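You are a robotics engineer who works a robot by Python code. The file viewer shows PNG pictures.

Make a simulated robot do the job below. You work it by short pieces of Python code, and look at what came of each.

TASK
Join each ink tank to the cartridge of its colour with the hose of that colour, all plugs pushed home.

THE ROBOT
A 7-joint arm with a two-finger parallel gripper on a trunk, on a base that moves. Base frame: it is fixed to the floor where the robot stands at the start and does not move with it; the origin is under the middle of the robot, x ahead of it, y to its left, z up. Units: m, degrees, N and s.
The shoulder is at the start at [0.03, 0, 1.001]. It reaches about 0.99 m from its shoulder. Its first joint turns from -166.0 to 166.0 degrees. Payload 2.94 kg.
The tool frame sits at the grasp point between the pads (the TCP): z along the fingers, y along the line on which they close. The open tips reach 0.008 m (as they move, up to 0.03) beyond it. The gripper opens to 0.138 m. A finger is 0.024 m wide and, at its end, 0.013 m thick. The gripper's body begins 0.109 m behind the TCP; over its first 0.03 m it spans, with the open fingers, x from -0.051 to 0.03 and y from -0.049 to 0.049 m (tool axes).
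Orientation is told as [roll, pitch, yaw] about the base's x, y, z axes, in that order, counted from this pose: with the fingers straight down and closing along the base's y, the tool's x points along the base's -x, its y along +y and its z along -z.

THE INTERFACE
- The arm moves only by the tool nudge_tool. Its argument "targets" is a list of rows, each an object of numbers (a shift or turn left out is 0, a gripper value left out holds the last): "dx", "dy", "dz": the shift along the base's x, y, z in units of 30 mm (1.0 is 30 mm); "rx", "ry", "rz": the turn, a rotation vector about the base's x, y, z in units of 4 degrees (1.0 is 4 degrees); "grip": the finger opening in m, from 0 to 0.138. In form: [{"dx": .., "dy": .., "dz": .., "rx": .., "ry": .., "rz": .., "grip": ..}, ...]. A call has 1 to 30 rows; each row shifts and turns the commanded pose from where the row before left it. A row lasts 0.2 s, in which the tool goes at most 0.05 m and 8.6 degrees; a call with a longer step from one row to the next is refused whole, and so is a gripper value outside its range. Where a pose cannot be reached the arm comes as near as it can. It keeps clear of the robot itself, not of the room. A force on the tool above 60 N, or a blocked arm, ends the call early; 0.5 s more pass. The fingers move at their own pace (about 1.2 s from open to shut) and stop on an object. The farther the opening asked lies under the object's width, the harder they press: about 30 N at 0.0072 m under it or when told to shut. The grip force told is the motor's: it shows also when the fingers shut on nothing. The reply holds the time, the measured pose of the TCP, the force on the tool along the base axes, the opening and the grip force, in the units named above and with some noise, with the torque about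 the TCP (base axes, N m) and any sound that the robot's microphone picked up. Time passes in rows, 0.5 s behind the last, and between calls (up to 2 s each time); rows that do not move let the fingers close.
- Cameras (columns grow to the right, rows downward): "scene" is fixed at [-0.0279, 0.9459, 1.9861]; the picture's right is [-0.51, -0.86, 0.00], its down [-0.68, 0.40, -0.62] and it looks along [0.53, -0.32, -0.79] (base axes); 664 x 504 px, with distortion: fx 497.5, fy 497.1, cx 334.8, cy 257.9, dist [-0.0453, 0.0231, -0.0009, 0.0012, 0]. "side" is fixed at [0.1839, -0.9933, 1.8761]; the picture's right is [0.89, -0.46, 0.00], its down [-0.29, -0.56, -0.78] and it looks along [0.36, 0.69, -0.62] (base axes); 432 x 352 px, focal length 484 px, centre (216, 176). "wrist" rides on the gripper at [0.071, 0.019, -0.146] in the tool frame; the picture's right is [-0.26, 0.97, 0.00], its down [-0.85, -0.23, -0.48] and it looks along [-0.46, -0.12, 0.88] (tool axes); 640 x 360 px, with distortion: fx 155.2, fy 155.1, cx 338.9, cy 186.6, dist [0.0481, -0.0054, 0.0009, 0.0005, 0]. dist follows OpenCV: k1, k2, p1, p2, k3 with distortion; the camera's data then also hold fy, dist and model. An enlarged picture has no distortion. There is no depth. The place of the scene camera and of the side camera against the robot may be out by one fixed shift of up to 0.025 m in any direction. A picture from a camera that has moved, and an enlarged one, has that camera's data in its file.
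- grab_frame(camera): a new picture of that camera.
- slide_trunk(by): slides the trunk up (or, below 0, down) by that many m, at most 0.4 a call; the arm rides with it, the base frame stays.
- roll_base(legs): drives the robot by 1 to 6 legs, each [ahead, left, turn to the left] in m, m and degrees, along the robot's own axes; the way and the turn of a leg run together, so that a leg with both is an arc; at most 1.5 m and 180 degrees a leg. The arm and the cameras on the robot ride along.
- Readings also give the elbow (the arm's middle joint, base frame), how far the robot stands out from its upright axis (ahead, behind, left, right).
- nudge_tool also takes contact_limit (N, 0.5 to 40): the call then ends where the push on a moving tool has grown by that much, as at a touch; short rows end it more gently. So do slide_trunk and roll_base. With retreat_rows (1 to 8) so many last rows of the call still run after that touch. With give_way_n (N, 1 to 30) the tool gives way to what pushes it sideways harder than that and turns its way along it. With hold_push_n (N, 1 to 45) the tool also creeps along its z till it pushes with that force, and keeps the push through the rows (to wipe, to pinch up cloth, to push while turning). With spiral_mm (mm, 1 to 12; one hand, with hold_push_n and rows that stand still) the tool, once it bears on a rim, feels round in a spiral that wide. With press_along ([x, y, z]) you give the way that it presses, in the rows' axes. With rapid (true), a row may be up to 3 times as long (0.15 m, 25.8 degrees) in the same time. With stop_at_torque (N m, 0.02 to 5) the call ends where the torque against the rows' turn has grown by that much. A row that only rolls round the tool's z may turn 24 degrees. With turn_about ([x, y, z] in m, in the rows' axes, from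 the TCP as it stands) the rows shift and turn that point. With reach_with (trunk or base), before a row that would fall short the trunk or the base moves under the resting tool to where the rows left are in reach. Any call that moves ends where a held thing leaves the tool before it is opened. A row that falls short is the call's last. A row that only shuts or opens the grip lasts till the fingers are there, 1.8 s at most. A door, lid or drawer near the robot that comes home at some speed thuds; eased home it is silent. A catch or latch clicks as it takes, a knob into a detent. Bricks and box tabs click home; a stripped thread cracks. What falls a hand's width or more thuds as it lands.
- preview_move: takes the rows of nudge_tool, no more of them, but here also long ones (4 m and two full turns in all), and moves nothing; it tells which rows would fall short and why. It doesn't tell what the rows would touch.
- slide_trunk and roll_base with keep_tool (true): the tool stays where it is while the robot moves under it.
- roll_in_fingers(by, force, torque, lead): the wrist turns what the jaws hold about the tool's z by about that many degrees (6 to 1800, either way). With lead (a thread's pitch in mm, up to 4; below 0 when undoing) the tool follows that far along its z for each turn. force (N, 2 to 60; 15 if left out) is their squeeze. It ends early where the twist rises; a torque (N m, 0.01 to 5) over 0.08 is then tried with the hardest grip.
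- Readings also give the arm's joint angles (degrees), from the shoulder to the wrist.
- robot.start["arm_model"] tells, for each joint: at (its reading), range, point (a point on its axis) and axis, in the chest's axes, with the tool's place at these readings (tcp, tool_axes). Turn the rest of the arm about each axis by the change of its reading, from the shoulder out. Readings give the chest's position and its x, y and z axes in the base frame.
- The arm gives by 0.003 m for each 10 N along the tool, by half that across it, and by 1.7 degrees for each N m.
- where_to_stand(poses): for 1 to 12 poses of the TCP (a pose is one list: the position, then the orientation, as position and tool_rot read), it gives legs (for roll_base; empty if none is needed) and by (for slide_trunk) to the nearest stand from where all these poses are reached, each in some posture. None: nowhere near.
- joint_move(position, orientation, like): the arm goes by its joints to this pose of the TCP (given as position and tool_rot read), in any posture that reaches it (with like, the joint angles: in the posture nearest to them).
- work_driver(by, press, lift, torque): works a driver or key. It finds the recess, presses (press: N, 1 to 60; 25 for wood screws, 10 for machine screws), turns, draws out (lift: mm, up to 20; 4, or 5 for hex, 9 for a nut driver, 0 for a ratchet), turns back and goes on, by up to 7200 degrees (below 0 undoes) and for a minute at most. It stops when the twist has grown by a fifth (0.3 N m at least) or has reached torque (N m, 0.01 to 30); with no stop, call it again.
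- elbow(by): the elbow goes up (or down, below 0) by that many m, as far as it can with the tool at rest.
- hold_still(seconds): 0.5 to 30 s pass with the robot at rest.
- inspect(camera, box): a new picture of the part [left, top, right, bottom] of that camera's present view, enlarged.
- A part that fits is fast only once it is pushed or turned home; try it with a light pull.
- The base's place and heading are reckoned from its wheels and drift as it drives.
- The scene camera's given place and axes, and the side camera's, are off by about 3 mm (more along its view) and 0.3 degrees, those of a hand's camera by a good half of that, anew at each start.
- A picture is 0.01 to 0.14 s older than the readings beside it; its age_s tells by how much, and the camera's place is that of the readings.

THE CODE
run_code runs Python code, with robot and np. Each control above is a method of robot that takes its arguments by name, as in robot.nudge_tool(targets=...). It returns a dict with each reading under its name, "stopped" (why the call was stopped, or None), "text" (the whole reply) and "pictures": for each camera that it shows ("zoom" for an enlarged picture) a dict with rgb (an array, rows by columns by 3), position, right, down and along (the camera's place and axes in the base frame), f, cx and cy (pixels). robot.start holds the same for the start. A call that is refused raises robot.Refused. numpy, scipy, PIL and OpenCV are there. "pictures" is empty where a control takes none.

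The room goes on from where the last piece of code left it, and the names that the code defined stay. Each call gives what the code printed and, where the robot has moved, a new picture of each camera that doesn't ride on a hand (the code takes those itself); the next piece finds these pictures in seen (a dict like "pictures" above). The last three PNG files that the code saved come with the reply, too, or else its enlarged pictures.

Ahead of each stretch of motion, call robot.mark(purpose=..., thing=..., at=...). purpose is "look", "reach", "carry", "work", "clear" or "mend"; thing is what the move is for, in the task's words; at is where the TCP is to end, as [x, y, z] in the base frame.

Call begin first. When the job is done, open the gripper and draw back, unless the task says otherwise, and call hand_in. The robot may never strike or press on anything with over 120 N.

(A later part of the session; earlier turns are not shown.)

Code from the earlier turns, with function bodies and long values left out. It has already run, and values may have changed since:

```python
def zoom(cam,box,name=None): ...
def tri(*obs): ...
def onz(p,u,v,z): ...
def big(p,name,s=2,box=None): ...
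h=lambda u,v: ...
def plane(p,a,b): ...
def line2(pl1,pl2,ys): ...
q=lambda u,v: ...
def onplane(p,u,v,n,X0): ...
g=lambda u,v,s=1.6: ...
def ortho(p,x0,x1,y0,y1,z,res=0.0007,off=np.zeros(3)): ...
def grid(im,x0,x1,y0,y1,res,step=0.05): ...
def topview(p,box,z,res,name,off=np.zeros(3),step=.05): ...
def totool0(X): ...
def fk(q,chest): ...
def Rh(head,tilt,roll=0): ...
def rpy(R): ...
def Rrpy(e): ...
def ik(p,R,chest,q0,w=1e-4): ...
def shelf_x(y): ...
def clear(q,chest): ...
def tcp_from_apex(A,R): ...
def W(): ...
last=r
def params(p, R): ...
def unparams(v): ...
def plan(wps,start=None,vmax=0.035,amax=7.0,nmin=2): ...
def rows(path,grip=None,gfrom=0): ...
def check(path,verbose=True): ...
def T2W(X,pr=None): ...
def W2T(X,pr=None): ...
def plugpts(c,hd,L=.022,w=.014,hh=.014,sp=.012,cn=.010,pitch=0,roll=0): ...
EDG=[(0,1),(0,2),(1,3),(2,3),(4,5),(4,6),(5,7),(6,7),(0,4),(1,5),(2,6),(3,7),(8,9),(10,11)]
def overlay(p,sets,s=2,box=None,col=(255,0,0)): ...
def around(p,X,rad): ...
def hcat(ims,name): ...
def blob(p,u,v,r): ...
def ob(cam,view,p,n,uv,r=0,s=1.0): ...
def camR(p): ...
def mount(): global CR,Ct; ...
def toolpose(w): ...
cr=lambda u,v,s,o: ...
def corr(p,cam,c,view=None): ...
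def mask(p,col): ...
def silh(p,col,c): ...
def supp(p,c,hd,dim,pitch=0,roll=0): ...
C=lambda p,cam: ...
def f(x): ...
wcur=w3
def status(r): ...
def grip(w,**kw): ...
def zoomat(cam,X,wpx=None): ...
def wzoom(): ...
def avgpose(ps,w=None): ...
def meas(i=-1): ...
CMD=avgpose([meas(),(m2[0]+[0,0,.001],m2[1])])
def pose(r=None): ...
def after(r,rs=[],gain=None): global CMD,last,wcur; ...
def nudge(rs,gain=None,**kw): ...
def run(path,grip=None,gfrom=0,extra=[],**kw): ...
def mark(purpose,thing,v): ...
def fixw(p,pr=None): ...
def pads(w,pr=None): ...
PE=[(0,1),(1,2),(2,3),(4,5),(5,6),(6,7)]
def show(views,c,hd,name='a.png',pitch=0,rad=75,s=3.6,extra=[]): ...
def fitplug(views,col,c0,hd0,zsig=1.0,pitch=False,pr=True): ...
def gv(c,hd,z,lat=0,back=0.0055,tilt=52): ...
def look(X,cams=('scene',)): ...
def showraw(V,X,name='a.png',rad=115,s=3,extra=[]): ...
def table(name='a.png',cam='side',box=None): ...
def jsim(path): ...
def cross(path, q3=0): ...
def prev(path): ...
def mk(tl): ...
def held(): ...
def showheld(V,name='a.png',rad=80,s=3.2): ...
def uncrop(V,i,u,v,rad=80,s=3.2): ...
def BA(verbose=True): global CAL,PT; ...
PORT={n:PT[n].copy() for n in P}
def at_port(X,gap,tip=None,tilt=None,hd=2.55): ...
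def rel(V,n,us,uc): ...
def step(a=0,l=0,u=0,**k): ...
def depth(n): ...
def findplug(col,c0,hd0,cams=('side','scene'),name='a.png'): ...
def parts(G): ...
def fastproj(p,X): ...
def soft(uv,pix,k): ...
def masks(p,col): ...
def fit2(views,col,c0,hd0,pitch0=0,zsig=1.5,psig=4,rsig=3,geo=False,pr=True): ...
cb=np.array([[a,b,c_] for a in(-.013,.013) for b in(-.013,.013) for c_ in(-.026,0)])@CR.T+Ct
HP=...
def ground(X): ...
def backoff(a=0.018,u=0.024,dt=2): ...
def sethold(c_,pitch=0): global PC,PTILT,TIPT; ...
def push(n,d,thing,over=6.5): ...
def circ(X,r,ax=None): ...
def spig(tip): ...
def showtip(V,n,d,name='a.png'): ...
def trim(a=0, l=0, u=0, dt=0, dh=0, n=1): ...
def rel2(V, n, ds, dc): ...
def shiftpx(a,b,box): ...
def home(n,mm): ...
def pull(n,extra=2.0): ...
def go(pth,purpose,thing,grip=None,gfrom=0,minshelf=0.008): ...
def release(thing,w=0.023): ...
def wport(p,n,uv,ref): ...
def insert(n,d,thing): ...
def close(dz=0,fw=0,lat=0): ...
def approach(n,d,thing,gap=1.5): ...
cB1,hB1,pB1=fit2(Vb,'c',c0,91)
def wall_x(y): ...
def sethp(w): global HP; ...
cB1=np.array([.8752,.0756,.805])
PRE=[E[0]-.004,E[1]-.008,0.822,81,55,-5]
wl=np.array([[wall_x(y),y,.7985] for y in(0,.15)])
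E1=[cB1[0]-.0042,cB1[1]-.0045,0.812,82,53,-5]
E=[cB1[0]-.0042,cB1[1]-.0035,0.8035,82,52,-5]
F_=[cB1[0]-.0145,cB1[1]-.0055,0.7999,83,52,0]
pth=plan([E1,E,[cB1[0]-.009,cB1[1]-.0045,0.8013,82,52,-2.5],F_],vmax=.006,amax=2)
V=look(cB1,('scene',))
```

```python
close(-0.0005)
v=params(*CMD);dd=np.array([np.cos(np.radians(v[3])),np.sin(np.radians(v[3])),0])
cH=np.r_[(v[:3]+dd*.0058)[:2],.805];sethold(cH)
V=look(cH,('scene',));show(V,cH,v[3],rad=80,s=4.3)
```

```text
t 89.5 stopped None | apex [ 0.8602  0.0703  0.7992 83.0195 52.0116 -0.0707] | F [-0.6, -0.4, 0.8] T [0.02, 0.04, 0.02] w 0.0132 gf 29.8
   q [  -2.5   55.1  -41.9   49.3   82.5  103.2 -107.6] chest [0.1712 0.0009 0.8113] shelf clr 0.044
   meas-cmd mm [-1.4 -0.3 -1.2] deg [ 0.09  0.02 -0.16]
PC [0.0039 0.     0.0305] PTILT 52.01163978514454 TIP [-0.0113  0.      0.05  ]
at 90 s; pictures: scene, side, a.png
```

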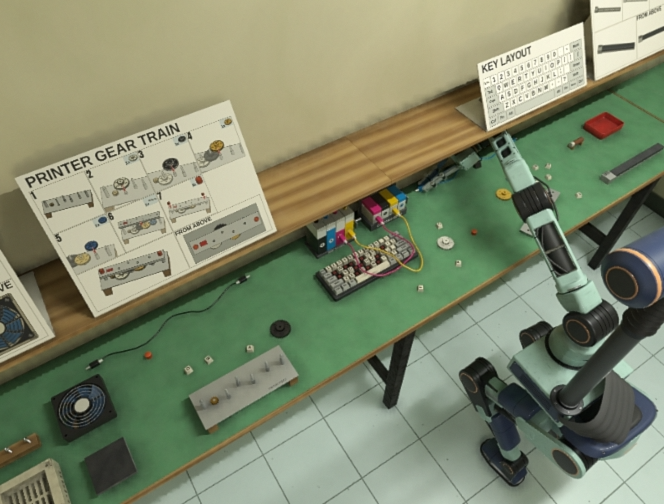

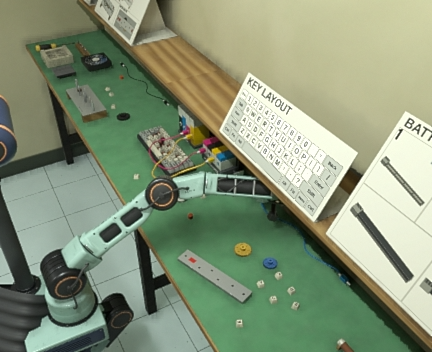

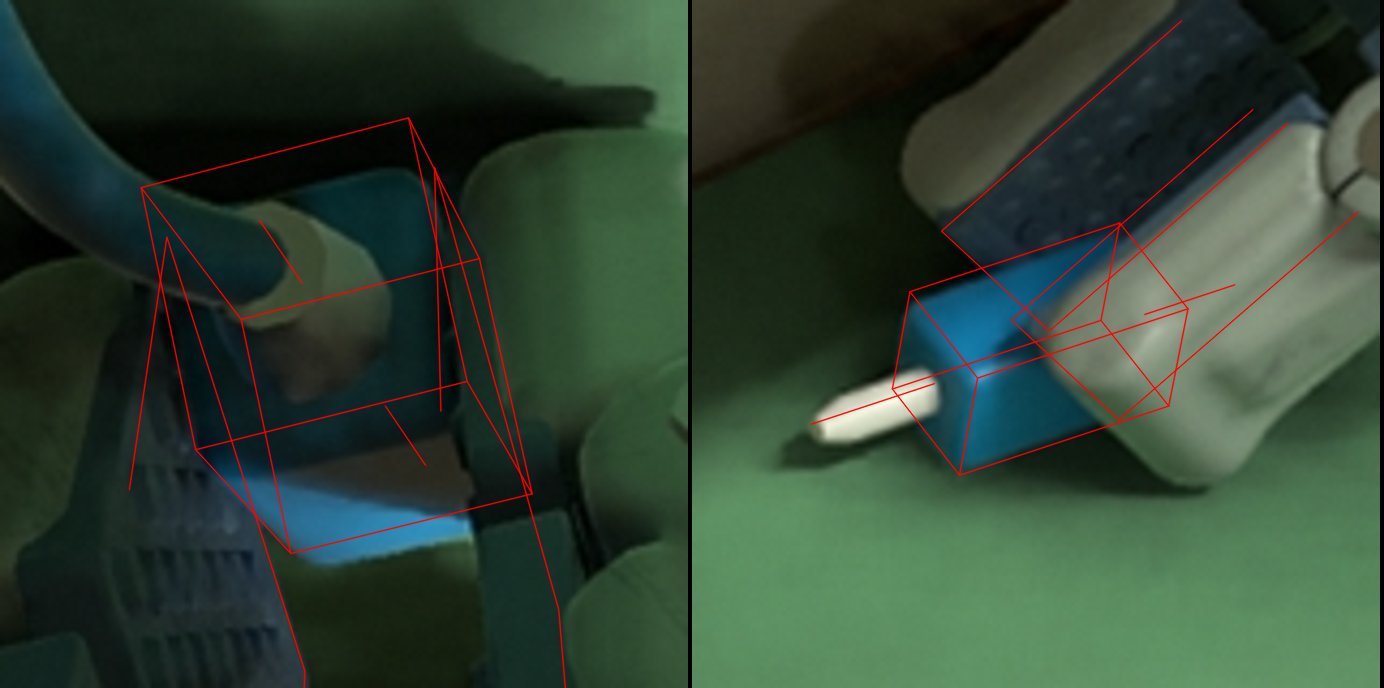

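```python
sethold(cH+[0,0,.001]);sethp(.013)
XP=PORT['Tc']+[0.001,-0.0012,0]
pth=plan([[0.845,0.078,0.826,84,58],[0.785,0.135,0.862,80,64],[0.752,0.225,0.895,66,67],[0.755,0.33,0.92,50,64],[0.752,0.425,0.91,30,55],[0.744,0.468,0.878,9,52],at_port(XP+[0,0,.005],0.013),at_port(XP,0.0035)],vmax=.03,amax=6.5)
check(pth,True);print(cross(pth),cross(pth,-70),prev(pth))
```

```text
PC [0.0031 0.     0.0299] PTILT 52.01163978514454 TIP [-0.0121  0.      0.0494]
0 [ 0.86   0.07   0.799 83.02  52.012 -0.071] [  -2.   55.  -42.   48.   83.  103. -107.] ik 0.000 shelf 0.043 wall 0.002 ground 0.021
1 [ 0.855  0.072  0.81  83.532 54.464 -0.038] [  -1.   55.  -41.   49.   84.  104. -107.] ik 0.000 shelf 0.041 wall 0.007 ground 0.032
2 [ 0.842  0.08   0.829 83.981 58.531  0.   ] [  -2.   52.  -40.   54.   85.  106. -109.] ik 0.000 shelf 0.038 wall 0.020 ground 0.049
3 [ 0.821  0.095  0.843 83.202 61.082  0.   ] [  -5.   47.  -40.   64.   85.  105. -112.] ik 0.000 shelf 0.035 wall 0.043 ground 0.061
4 [ 0.801  0.114  0.852 81.794 62.72   0.   ] [  -9.   42.  -41.   73.   84.  103. -114.] ik 0.000 shelf 0.033 wall 0.066 ground 0.067
5 [ 0.785  0.136  0.862 79.941 64.036  0.   ] [ -14.   37.  -42.   81.   84.   99. -115.] ik 0.000 shelf 0.029 wall 0.087 ground 0.072
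6 [ 0.772  0.159  0.873 76.963 65.243  0.   ] [ -18.   31.  -43.   88.   84.   94. -115.] ik 0.000 shelf 0.024 wall 0.106 ground 0.078
7 [ 0.761  0.184  0.882 72.95  66.235  0.   ] [ -24.   25.  -43.   96.   84.   87. -115.] ik 0.000 shelf 0.019 wall 0.116 ground 0.083
8 [ 0.753  0.209  0.89  68.519 66.878  0.   ] [ -30.   20.  -44.  102.   85.   78. -113.] ik 0.000 shelf 0.017 wall 0.122 ground 0.090
9 [ 0.752  0.236  0.898 64.289 66.947  0.   ] [ -35.   15.  -43.  106.   86.   68. -110.] ik 0.000 shelf 0.021 wall 0.123 ground 0.097
10 [ 0.753  0.263  0.907 60.402 66.475  0.   ] [ -40.   11.  -41.  107.   85.   58. -107.] ik 0.000 shelf 0.027 wall 0.121 ground 0.108
11 [ 0.754  0.29   0.914 56.493 65.648  0.   ] [ -45.    9.  -40.  108.   84.   48. -102.] ik 0.000 shelf 0.036 wall 0.119 ground 0.085
12 [ 0.755  0.317  0.919 52.242 64.572  0.   ] [-50.   7. -37. 108.  82.  38. -95.] ik 0.000 shelf 0.049 wall 0.117 ground 0.091
13 [ 0.755  0.344  0.92  47.483 63.141  0.   ] [-55.   6. -35. 107.  78.  27. -86.] ik 0.000 shelf 0.065 wall 0.116 ground 0.092
14 [ 0.754  0.371  0.918 42.573 60.7    0.   ] [-63.   8. -38. 104.  63.  20. -66.] ik 0.000 shelf 0.082 wall 0.116 ground 0.092
15 [ 0.753  0.398  0.915 37.222 57.809  0.   ] [-81.  13. -54.  99.  47.  19. -41.] ik 0.000 shelf 0.087 wall 0.116 ground 0.091
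16 [ 0.752  0.42   0.911 31.454 55.382  0.   ] [-92.  23. -67.  94.  41.  24. -24.] ik 0.000 shelf 0.093 wall 0.116 ground 0.088
17 [ 0.75   0.438  0.906 25.344 54.004  0.   ] [-96.  32. -74.  90.  40.  28. -11.] ik 0.000 shelf 0.099 wall 0.118 ground 0.084
18 [ 0.747  0.453  0.898 19.18  52.882  0.   ] [-98.  40. -79.  85.  39.  34.   0.] ik 0.000 shelf 0.105 wall 0.122 ground 0.077
19 [ 0.745  0.464  0.887 12.959 52.152  0.   ] [-98.  47. -82.  80.  38.  39.  11.] ik 0.000 shelf 0.111 wall 0.126 ground 0.066
20 [ 0.744  0.469  0.87   6.698 52.002  0.   ] [-97.  53. -85.  77.  37.  44.  20.] ik 0.000 shelf 0.116 wall 0.128 ground 0.049
21 [ 0.746  0.47   0.848  2.56  52.012  0.   ] [-96.  58. -86.  76.  37.  45.  26.] ik 0.000 shelf 0.120 wall 0.127 ground 0.027
22 [ 0.756  0.471  0.842  2.55  52.012  0.   ] [-95.  58. -85.  75.  38.  45.  26.] ik 0.000 shelf 0.113 wall 0.118 ground 0.021
rows 22 ikerr 0.000 shelf 0.017 wall 0.002 ground 0.021 q end [-95.  58. -85.  75.  38.  45.  26.]
[(15, -15.1)] [] every row is in reach
at 90 s; pictures: scene, side
```

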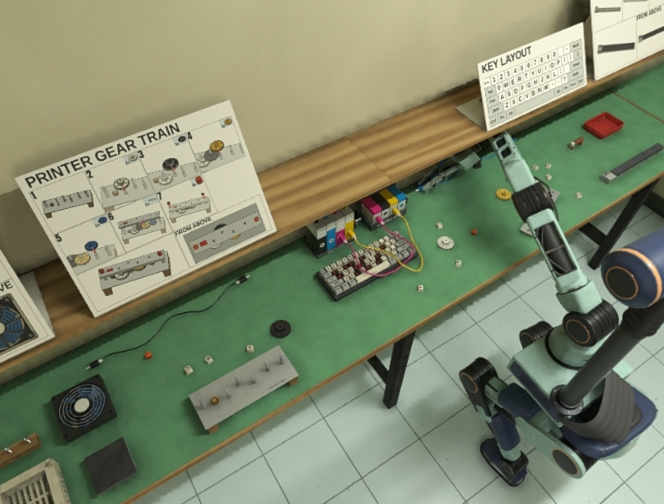

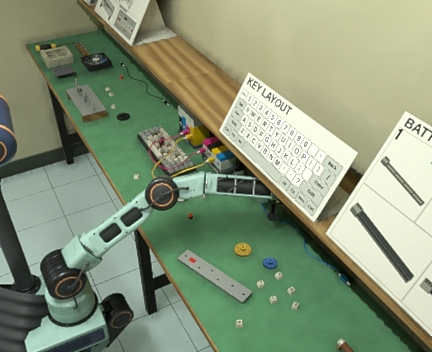

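```python
go(pth,'carry','blue hose, plug to the blue tank')
V=look(PORT['Tc'],('side','scene'));showtip(V,'Tc',[-3,0,0]);big(V[0],'b.png',1.6);table('c.png',box=[110,80,310,243]);
```

```text
rows 22 ikerr 0.000 shelf 0.017 wall 0.002 ground 0.021 q end [-95.  58. -85.  75.  38.  45.  26.]
every row is in reach
t 94.3 stopped None | apex [ 0.756   0.4706  0.8426  2.5742 52.0127 -0.0041] | F [-1.5, 0.5, 0.5] T [-0.03, 0.02, 0.03] w 0.0132 gf 30.3
   q [-93.6  52.8 -76.4  74.5  25.2  41.8  33.1] chest [0.1713 0.0009 0.8114] shelf clr 0.109
   meas-cmd mm [ 1.2 -0.8  0.5] deg [ 0.12  0.01 -0.02]
at 94 s; pictures: scene, side, a.png, b.png, c.png
```

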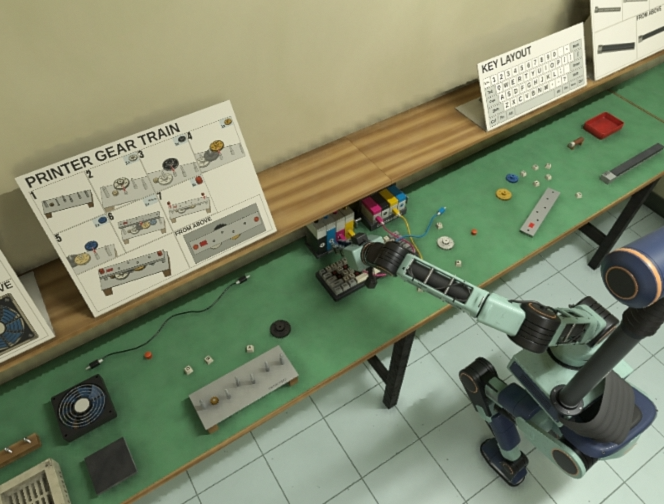

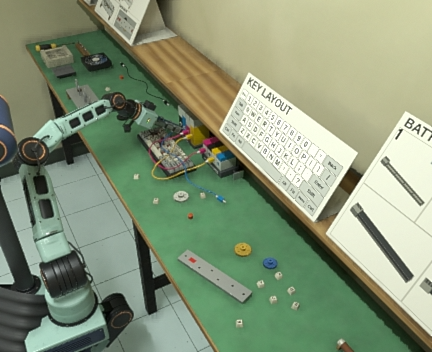

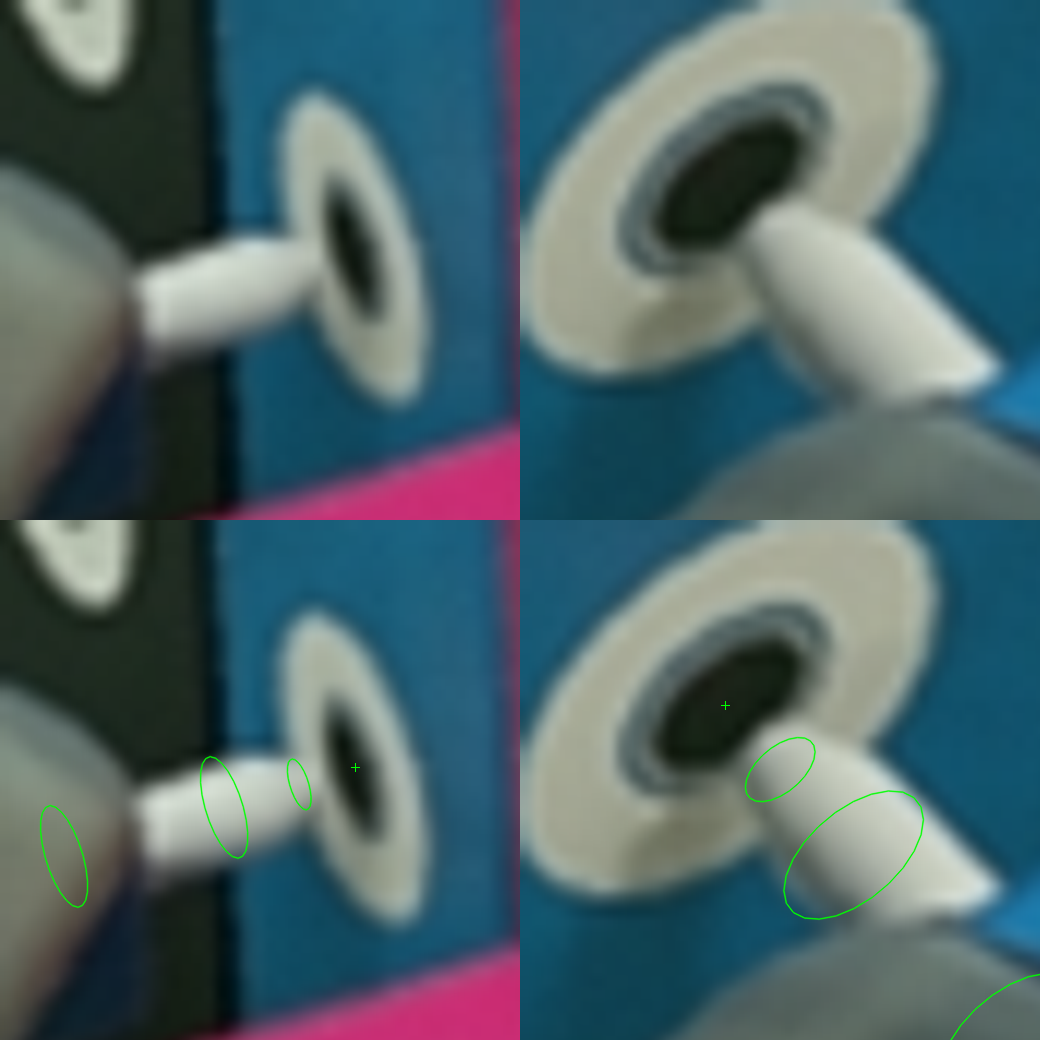

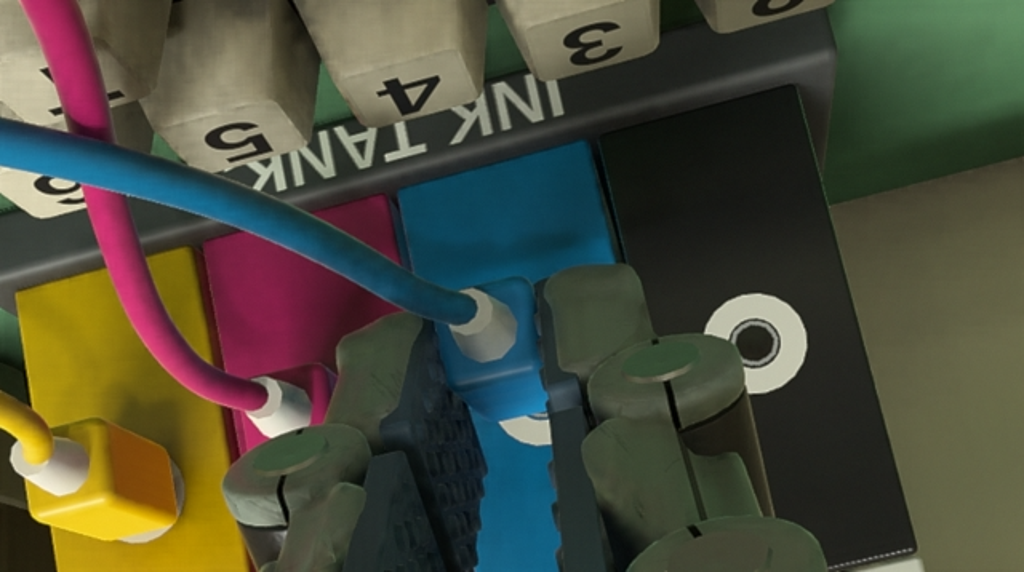

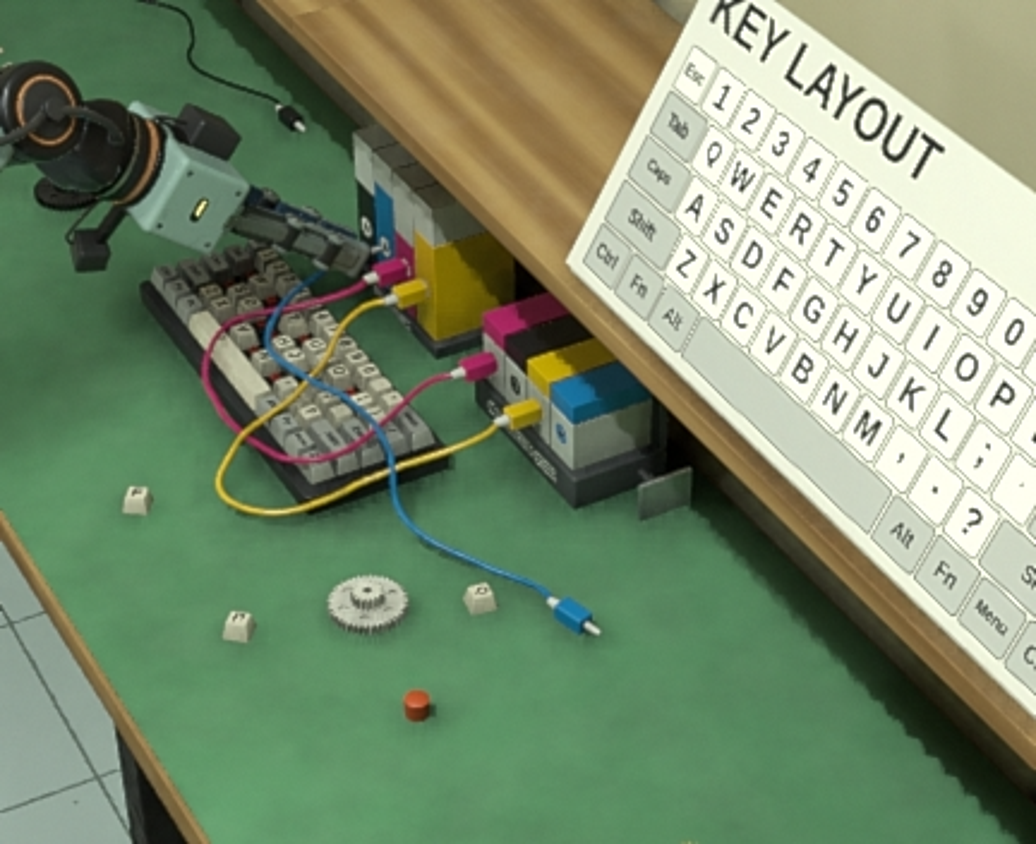

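```python
d=rel2(V,'Tc',(-40,15),(48,47))
ok=insert('Tc',d,'blue hose, plug into the blue tank')
V=look(PORT['Tc'],('side','scene'));showraw(V,PORT['Tc'],'a.png',rad=75,s=3.3)
a=zoom('side',[120,100,320,263]);topview(C(a,'side'),(0.58,0.93,-0.1,0.58),0.804,0.0006,'b.png');sB=table('c.png','scene',[350,180,470,271])
```

```text
tip rel port mm [-2.27 -0.21 -0.02] miss 0.04
t 96.3 stopped stopped in row 6: the force on the tool changed by as much as was asked; the commanded pose now lies on the row's line, as far along as the tool got | apex [ 0.7594  0.4721  0.843   2.7555 51.7079 -0.0587] | F [-2.7, 0.1, -0.1] T [-0.03, 0.02, 0.03] w 0.0132 gf 29.6
   q [-92.8  52.8 -75.9  73.6  25.2  42.3  33. ] chest [0.1713 0.0009 0.8114] shelf clr 0.105
   >> stopped in row 6: the force on the tool changed by as much as was asked; the commanded pose now lies on the row's line, as far along as the tool got
   meas-cmd mm [-4.5  0.9  0.4] deg [ 0.18 -0.3  -0.05]
   tip meas [1.2 0.  0.3] cmd [1.2 0.  0.3] F(port axes) [-2.7  0.2 -0.1]
NOT ENTERED
at 96 s; pictures: scene, side, a.png, b.png, c.png
```

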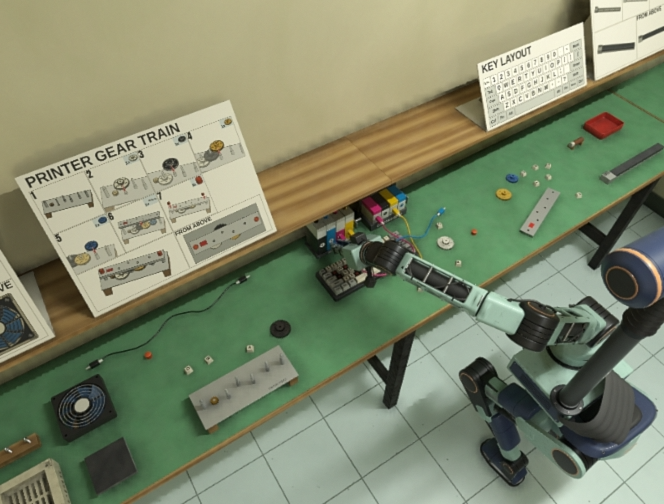

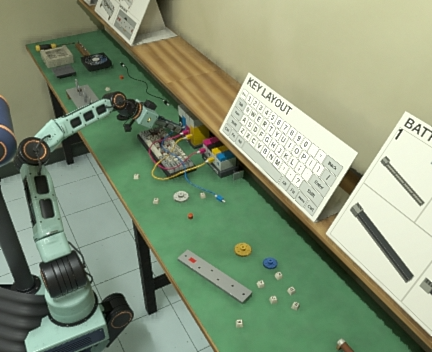

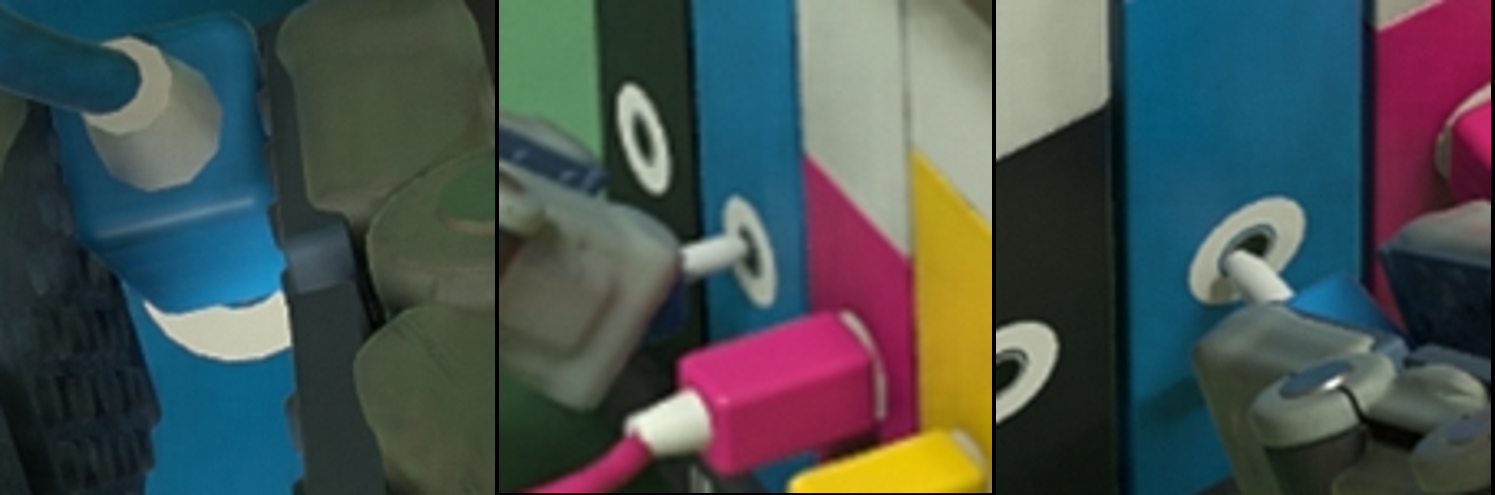

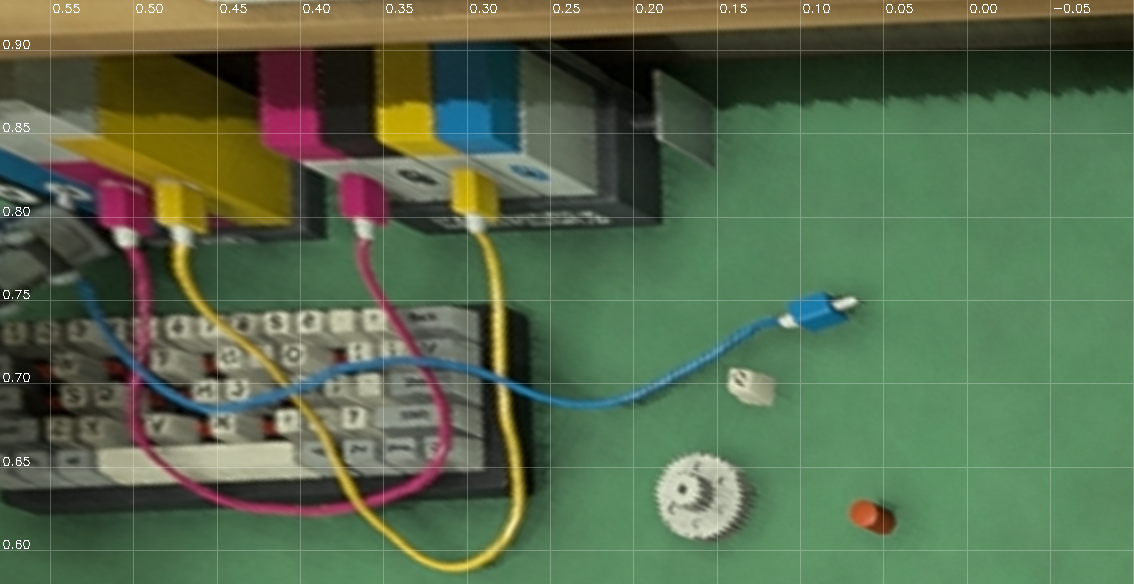

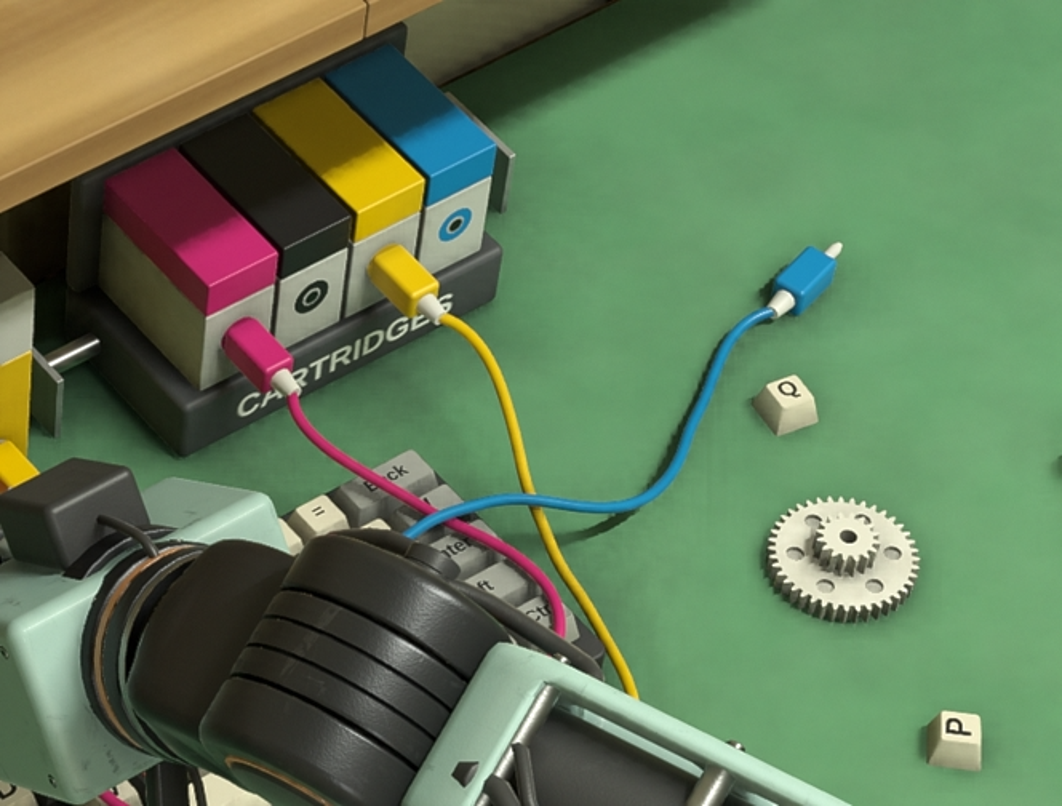

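```python
V=look(PORT['Tc'],('side','scene'));showtip(V,'Tc',[0,1.3,-.3])
```

```text
at 96 s; pictures: a.png
```

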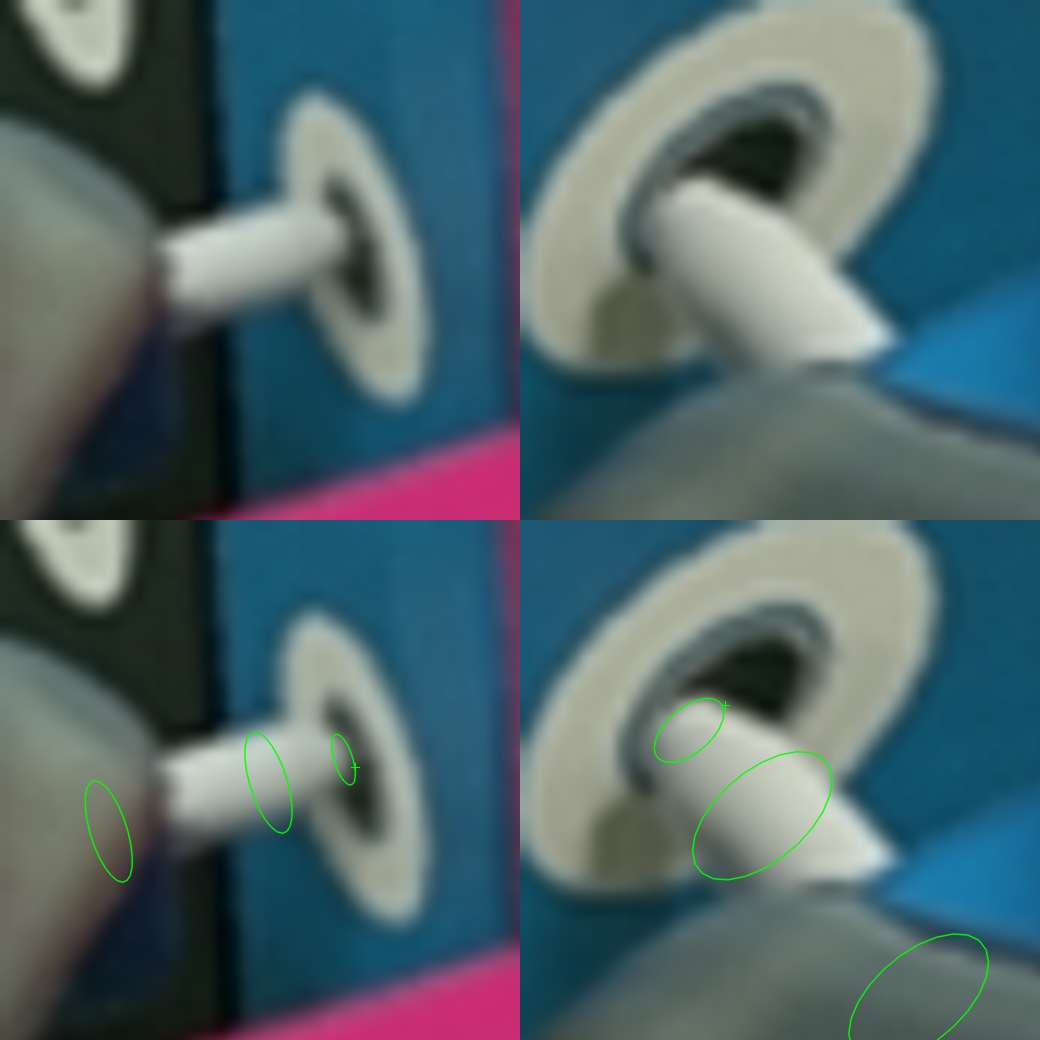

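```python
mark('mend','blue hose, plug off the rim of the port',at_port(PORT['Tc'],0.0005))
nudge([step(-1.2,-.5),step(-.3,-.9,.1),{}],gain=1);depth('Tc')
V=look(PORT['Tc'],('side','scene'));showtip(V,'Tc',[0,0,0])
```

```text
t 97.0 stopped None | apex [ 0.759   0.4702  0.843   2.6431 51.8253 -0.0687] | F [-0.2, -0.1, 0.3] T [-0.02, -0.01, -0.01] w 0.0132 gf 29.6
   q [-93.   52.7 -76.   73.9  25.1  42.1  33. ] chest [0.1713 0.0009 0.8114] shelf clr 0.106
   meas-cmd mm [ 0.9 -0.4 -0. ] deg [-0.11  0.12 -0.01]
   tip meas [ 0.6 -1.9  0.5] cmd [ 0.6 -1.9  0.5] F(port axes) [-0.2 -0.1  0.3]
at 97 s; pictures: scene, side, a.png
```

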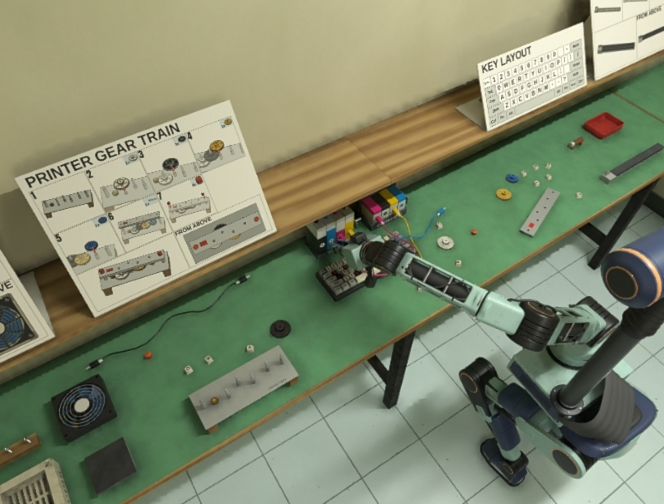

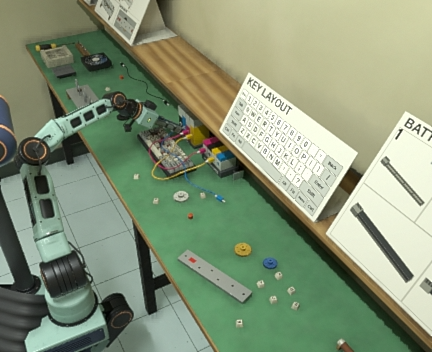

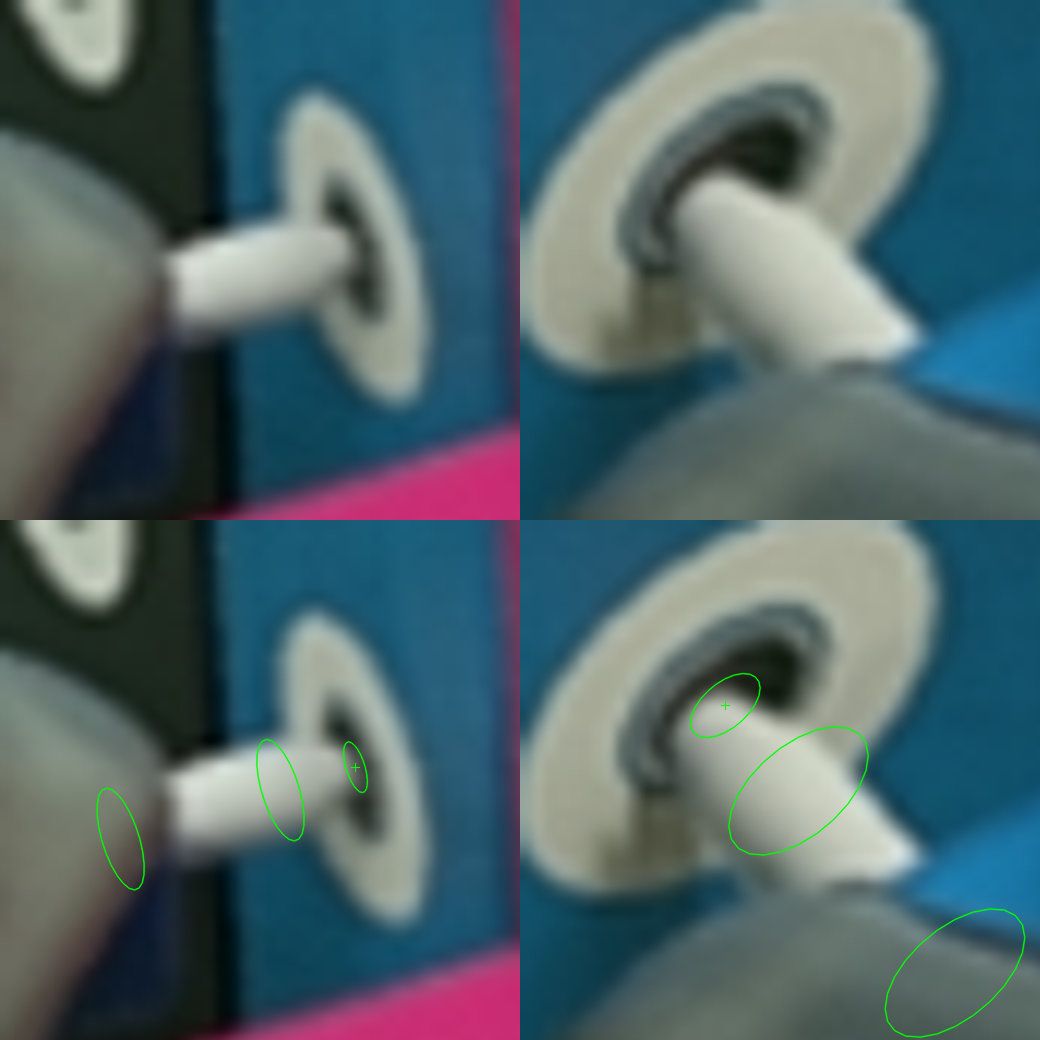

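```python
d=rel2(V,'Tc',(-11,2),(-17,20))
ok=insert('Tc',d,'blue hose, plug into the blue tank')
V=look(PORT['Tc'],('side','scene'));showraw(V,PORT['Tc'],'a.png',rad=75,s=3.3)
a=zoom('side',[120,100,320,263]);topview(C(a,'side'),(0.58,0.93,-0.1,0.58),0.804,0.0006,'b.png');sB=table('c.png','scene',[350,180,470,271])
```

```text
tip rel port mm [-0.2   0.7  -0.38] miss 0.07
t 98.3 stopped None | apex [ 0.7648  0.4697  0.8434  2.6431 51.8253 -0.0687] | F [-3.6, -0.7, -0.6] T [-0.03, 0.12, 0.04] w 0.0132 gf 29.8
   q [-92.   52.7 -75.5  73.1  25.2  42.5  32.7] chest [0.1712 0.0009 0.8114] shelf clr 0.101
   meas-cmd mm [-1.9  0.8 -0.6] deg [ 0.04 -0.26 -0.06]
   tip meas [ 4.5 -1.7  0.1] cmd [ 6.4 -2.6  0.8] F(port axes) [-3.6 -0.5 -0.6]
t 99.9 stopped None | apex [ 0.7788  0.4703  0.8434  2.6431 51.8253 -0.0687] | F [-17.7, -3.6, -0.6] T [-0.02, 0.32, -0.23] w 0.0132 gf 30.2
   q [-89.9  53.1 -74.5  70.8  25.5  43.5  32.7] chest [0.1702 0.0013 0.8113] shelf clr 0.092
   >> heard: snap
   meas-cmd mm [-8.2  0.7 -0.1] deg [-0.14 -0.6  -0.01]
   tip meas [12.3 -1.7  0.4] cmd [20.4 -2.6  0.8] F(port axes) [-17.8  -2.8  -0.6]
t 101.0 stopped None | apex [ 0.7696  0.4699  0.8434  2.6431 51.8253 -0.0687] | F [3.4, 3.3, -1.0] T [0.05, -0.02, 0.08] w 0.0132 gf 29.6
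   q [-91.1  52.9 -74.9  72.7  25.2  41.5  32.7] chest [0.1733 0.0011 0.8114] shelf clr 0.095
   >> mean force: [3.37, 2.4, -1.32]
   meas-cmd mm [1.1 0.7 0.1] deg [0.27 0.48 0.23]
   tip meas [12.4 -1.9  1.1] cmd [11.2 -2.6  0.8] F(port axes) [ 3.5  2.2 -1.3]
at 101 s; pictures: scene, side, a.png, b.png, c.png
```

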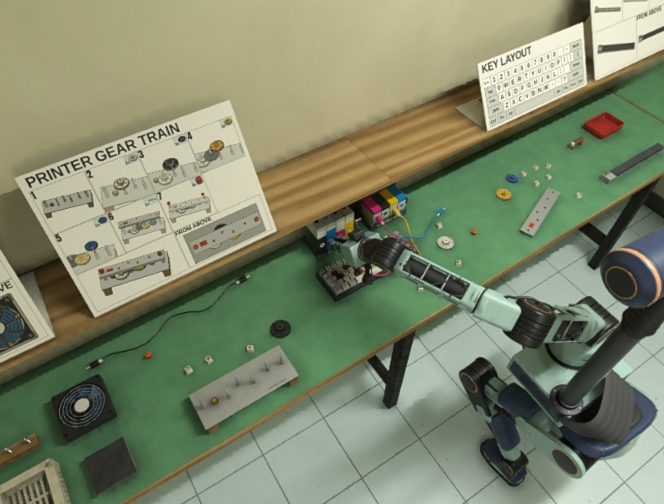

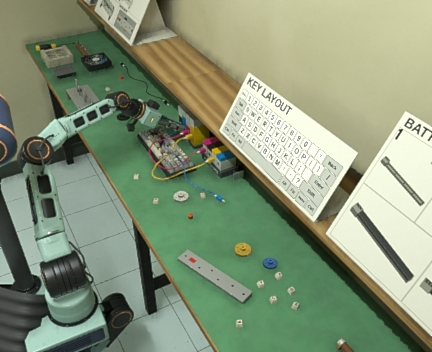

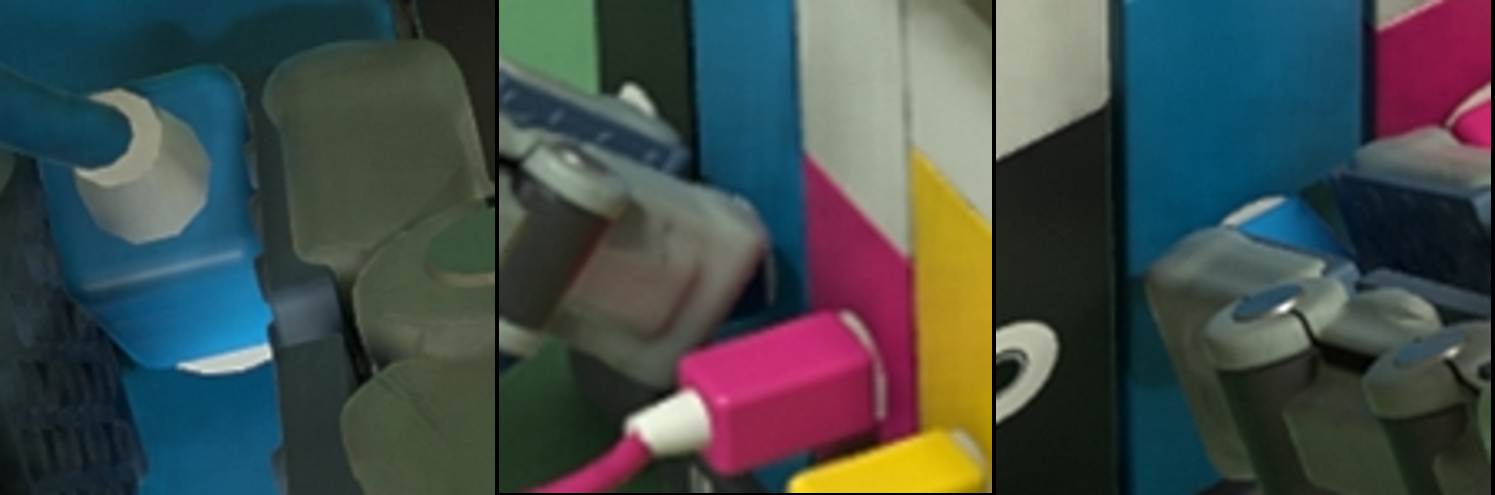

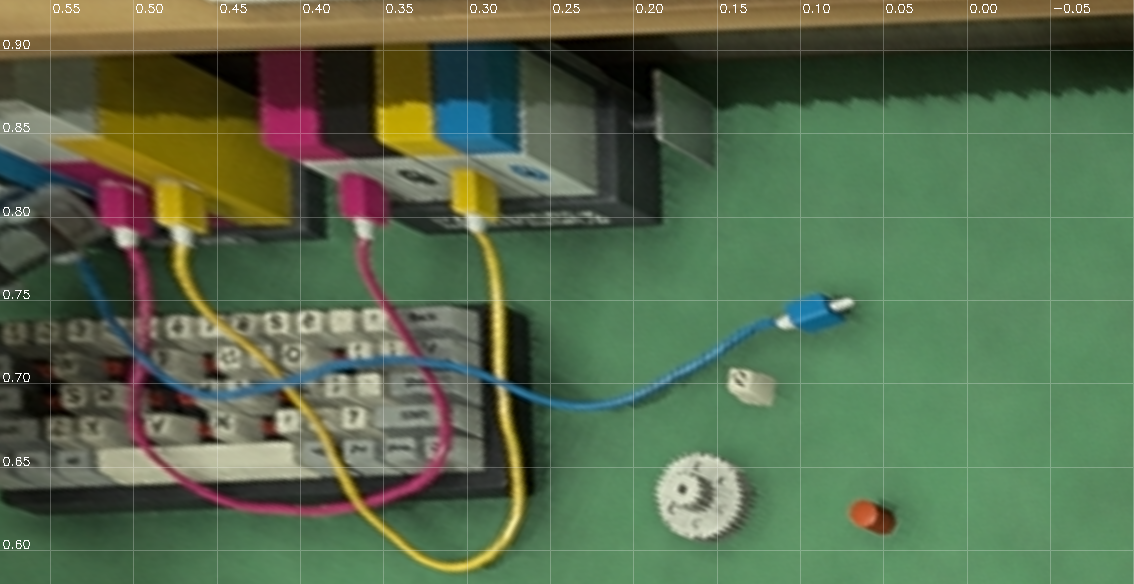

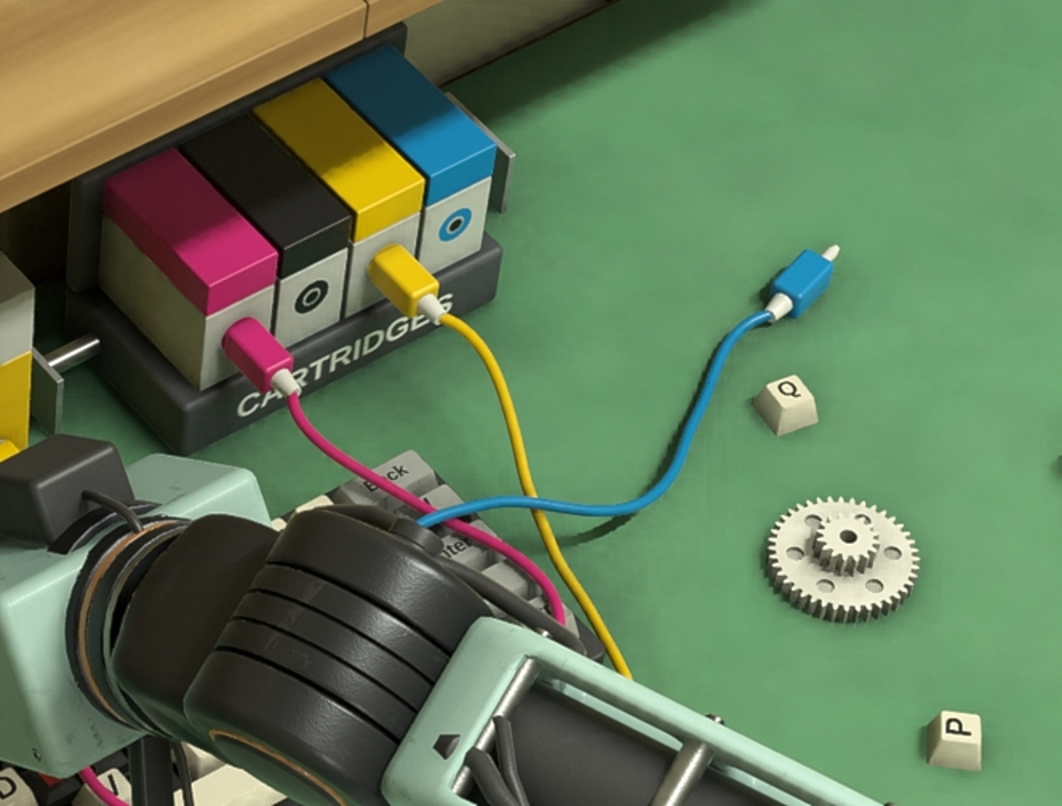

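```python
c0=[.742,.09,.805]
Vb=[C(zoomat(k,c0),k) for k in('side','scene')];cB2,hB2,pB2=fit2(Vb,'c',c0,-74);show(Vb,cB2,hB2,'c.png',pitch=pB2,rad=90,s=3.2)
assert abs(pB2)<5 and abs(hB2+74)<10 and np.linalg.norm(cB2-c0)<.006
G=gv(cB2,hB2,0.7998,0,.0066,45);sethp(.023)
def mk(): return plan([backoff(),[0.745,0.36,0.892,-20,53],[0.732,0.19,0.856,-55,52],gv(cB2,hB2,0.816,0,.013,48),G],vmax=.035)
pth=mk();check(pth,False)
assert min(clear(q_,np.array(last['chest position'])) for q_ in jsim(pth))>.008
release('blue hose, plug in the tank',0.0195)
go(mk(),'reach','blue hose, second plug',0.023,3,minshelf=.005)
V=look(cB2,('side','scene'));showraw(V,cB2,rad=90,s=2.8,extra=[(plugpts(cB2,hB2,.024,.013,.013),EDG),(pads(.023),PE)]);table('b.png','scene');
```

```text
plug [0.7419 0.0894 0.8052] hd -70.7 pitch -1.1 roll 0.6 shifts mm [-0.1  0.1  0.  -0. ] 
rows 15 ikerr 0.000 shelf 0.018 wall 0.104 ground 0.020 q end [-74.  63. -91.  80.  23.  76.  67.]
t 102.0 stopped None | apex [ 0.77    0.4701  0.8435  2.739  51.9681  0.0147] | F [-0.9, 0.1, -0.1] T [0.0, -0.01, 0.02] w 0.0192 gf 0.0
   q [-90.9  52.9 -74.8  72.5  25.2  41.5  32.7] chest [0.1729 0.0008 0.8114] shelf clr 0.095
   >> mean force: [-0.04, -0.19, -0.86]
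   meas-cmd mm [1.3 0.7 0.3] deg [0.32 0.48 0.28]
rows 15 ikerr 0.000 shelf 0.018 wall 0.103 ground 0.020 q end [-74.  63. -91.  80.  23.  76.  67.]
every row is in reach
t 105.5 stopped None | apex [  0.7394   0.0958   0.8002 -70.7226  45.0313  -0.0145] | F [-0.2, 0.0, 0.2] T [0.0, 0.01, -0.02] w 0.0231 gf 0.1
   q [-74.2  63.1 -90.6  79.3  22.4  76.2  67.5] chest [0.1729 0.0008 0.8119] shelf clr 0.023
   meas-cmd mm [-1.4  1.1  1.9] deg [-0.28  0.16 -0.07]
at 105 s; pictures: scene, side, c.png, a.png, b.png
```

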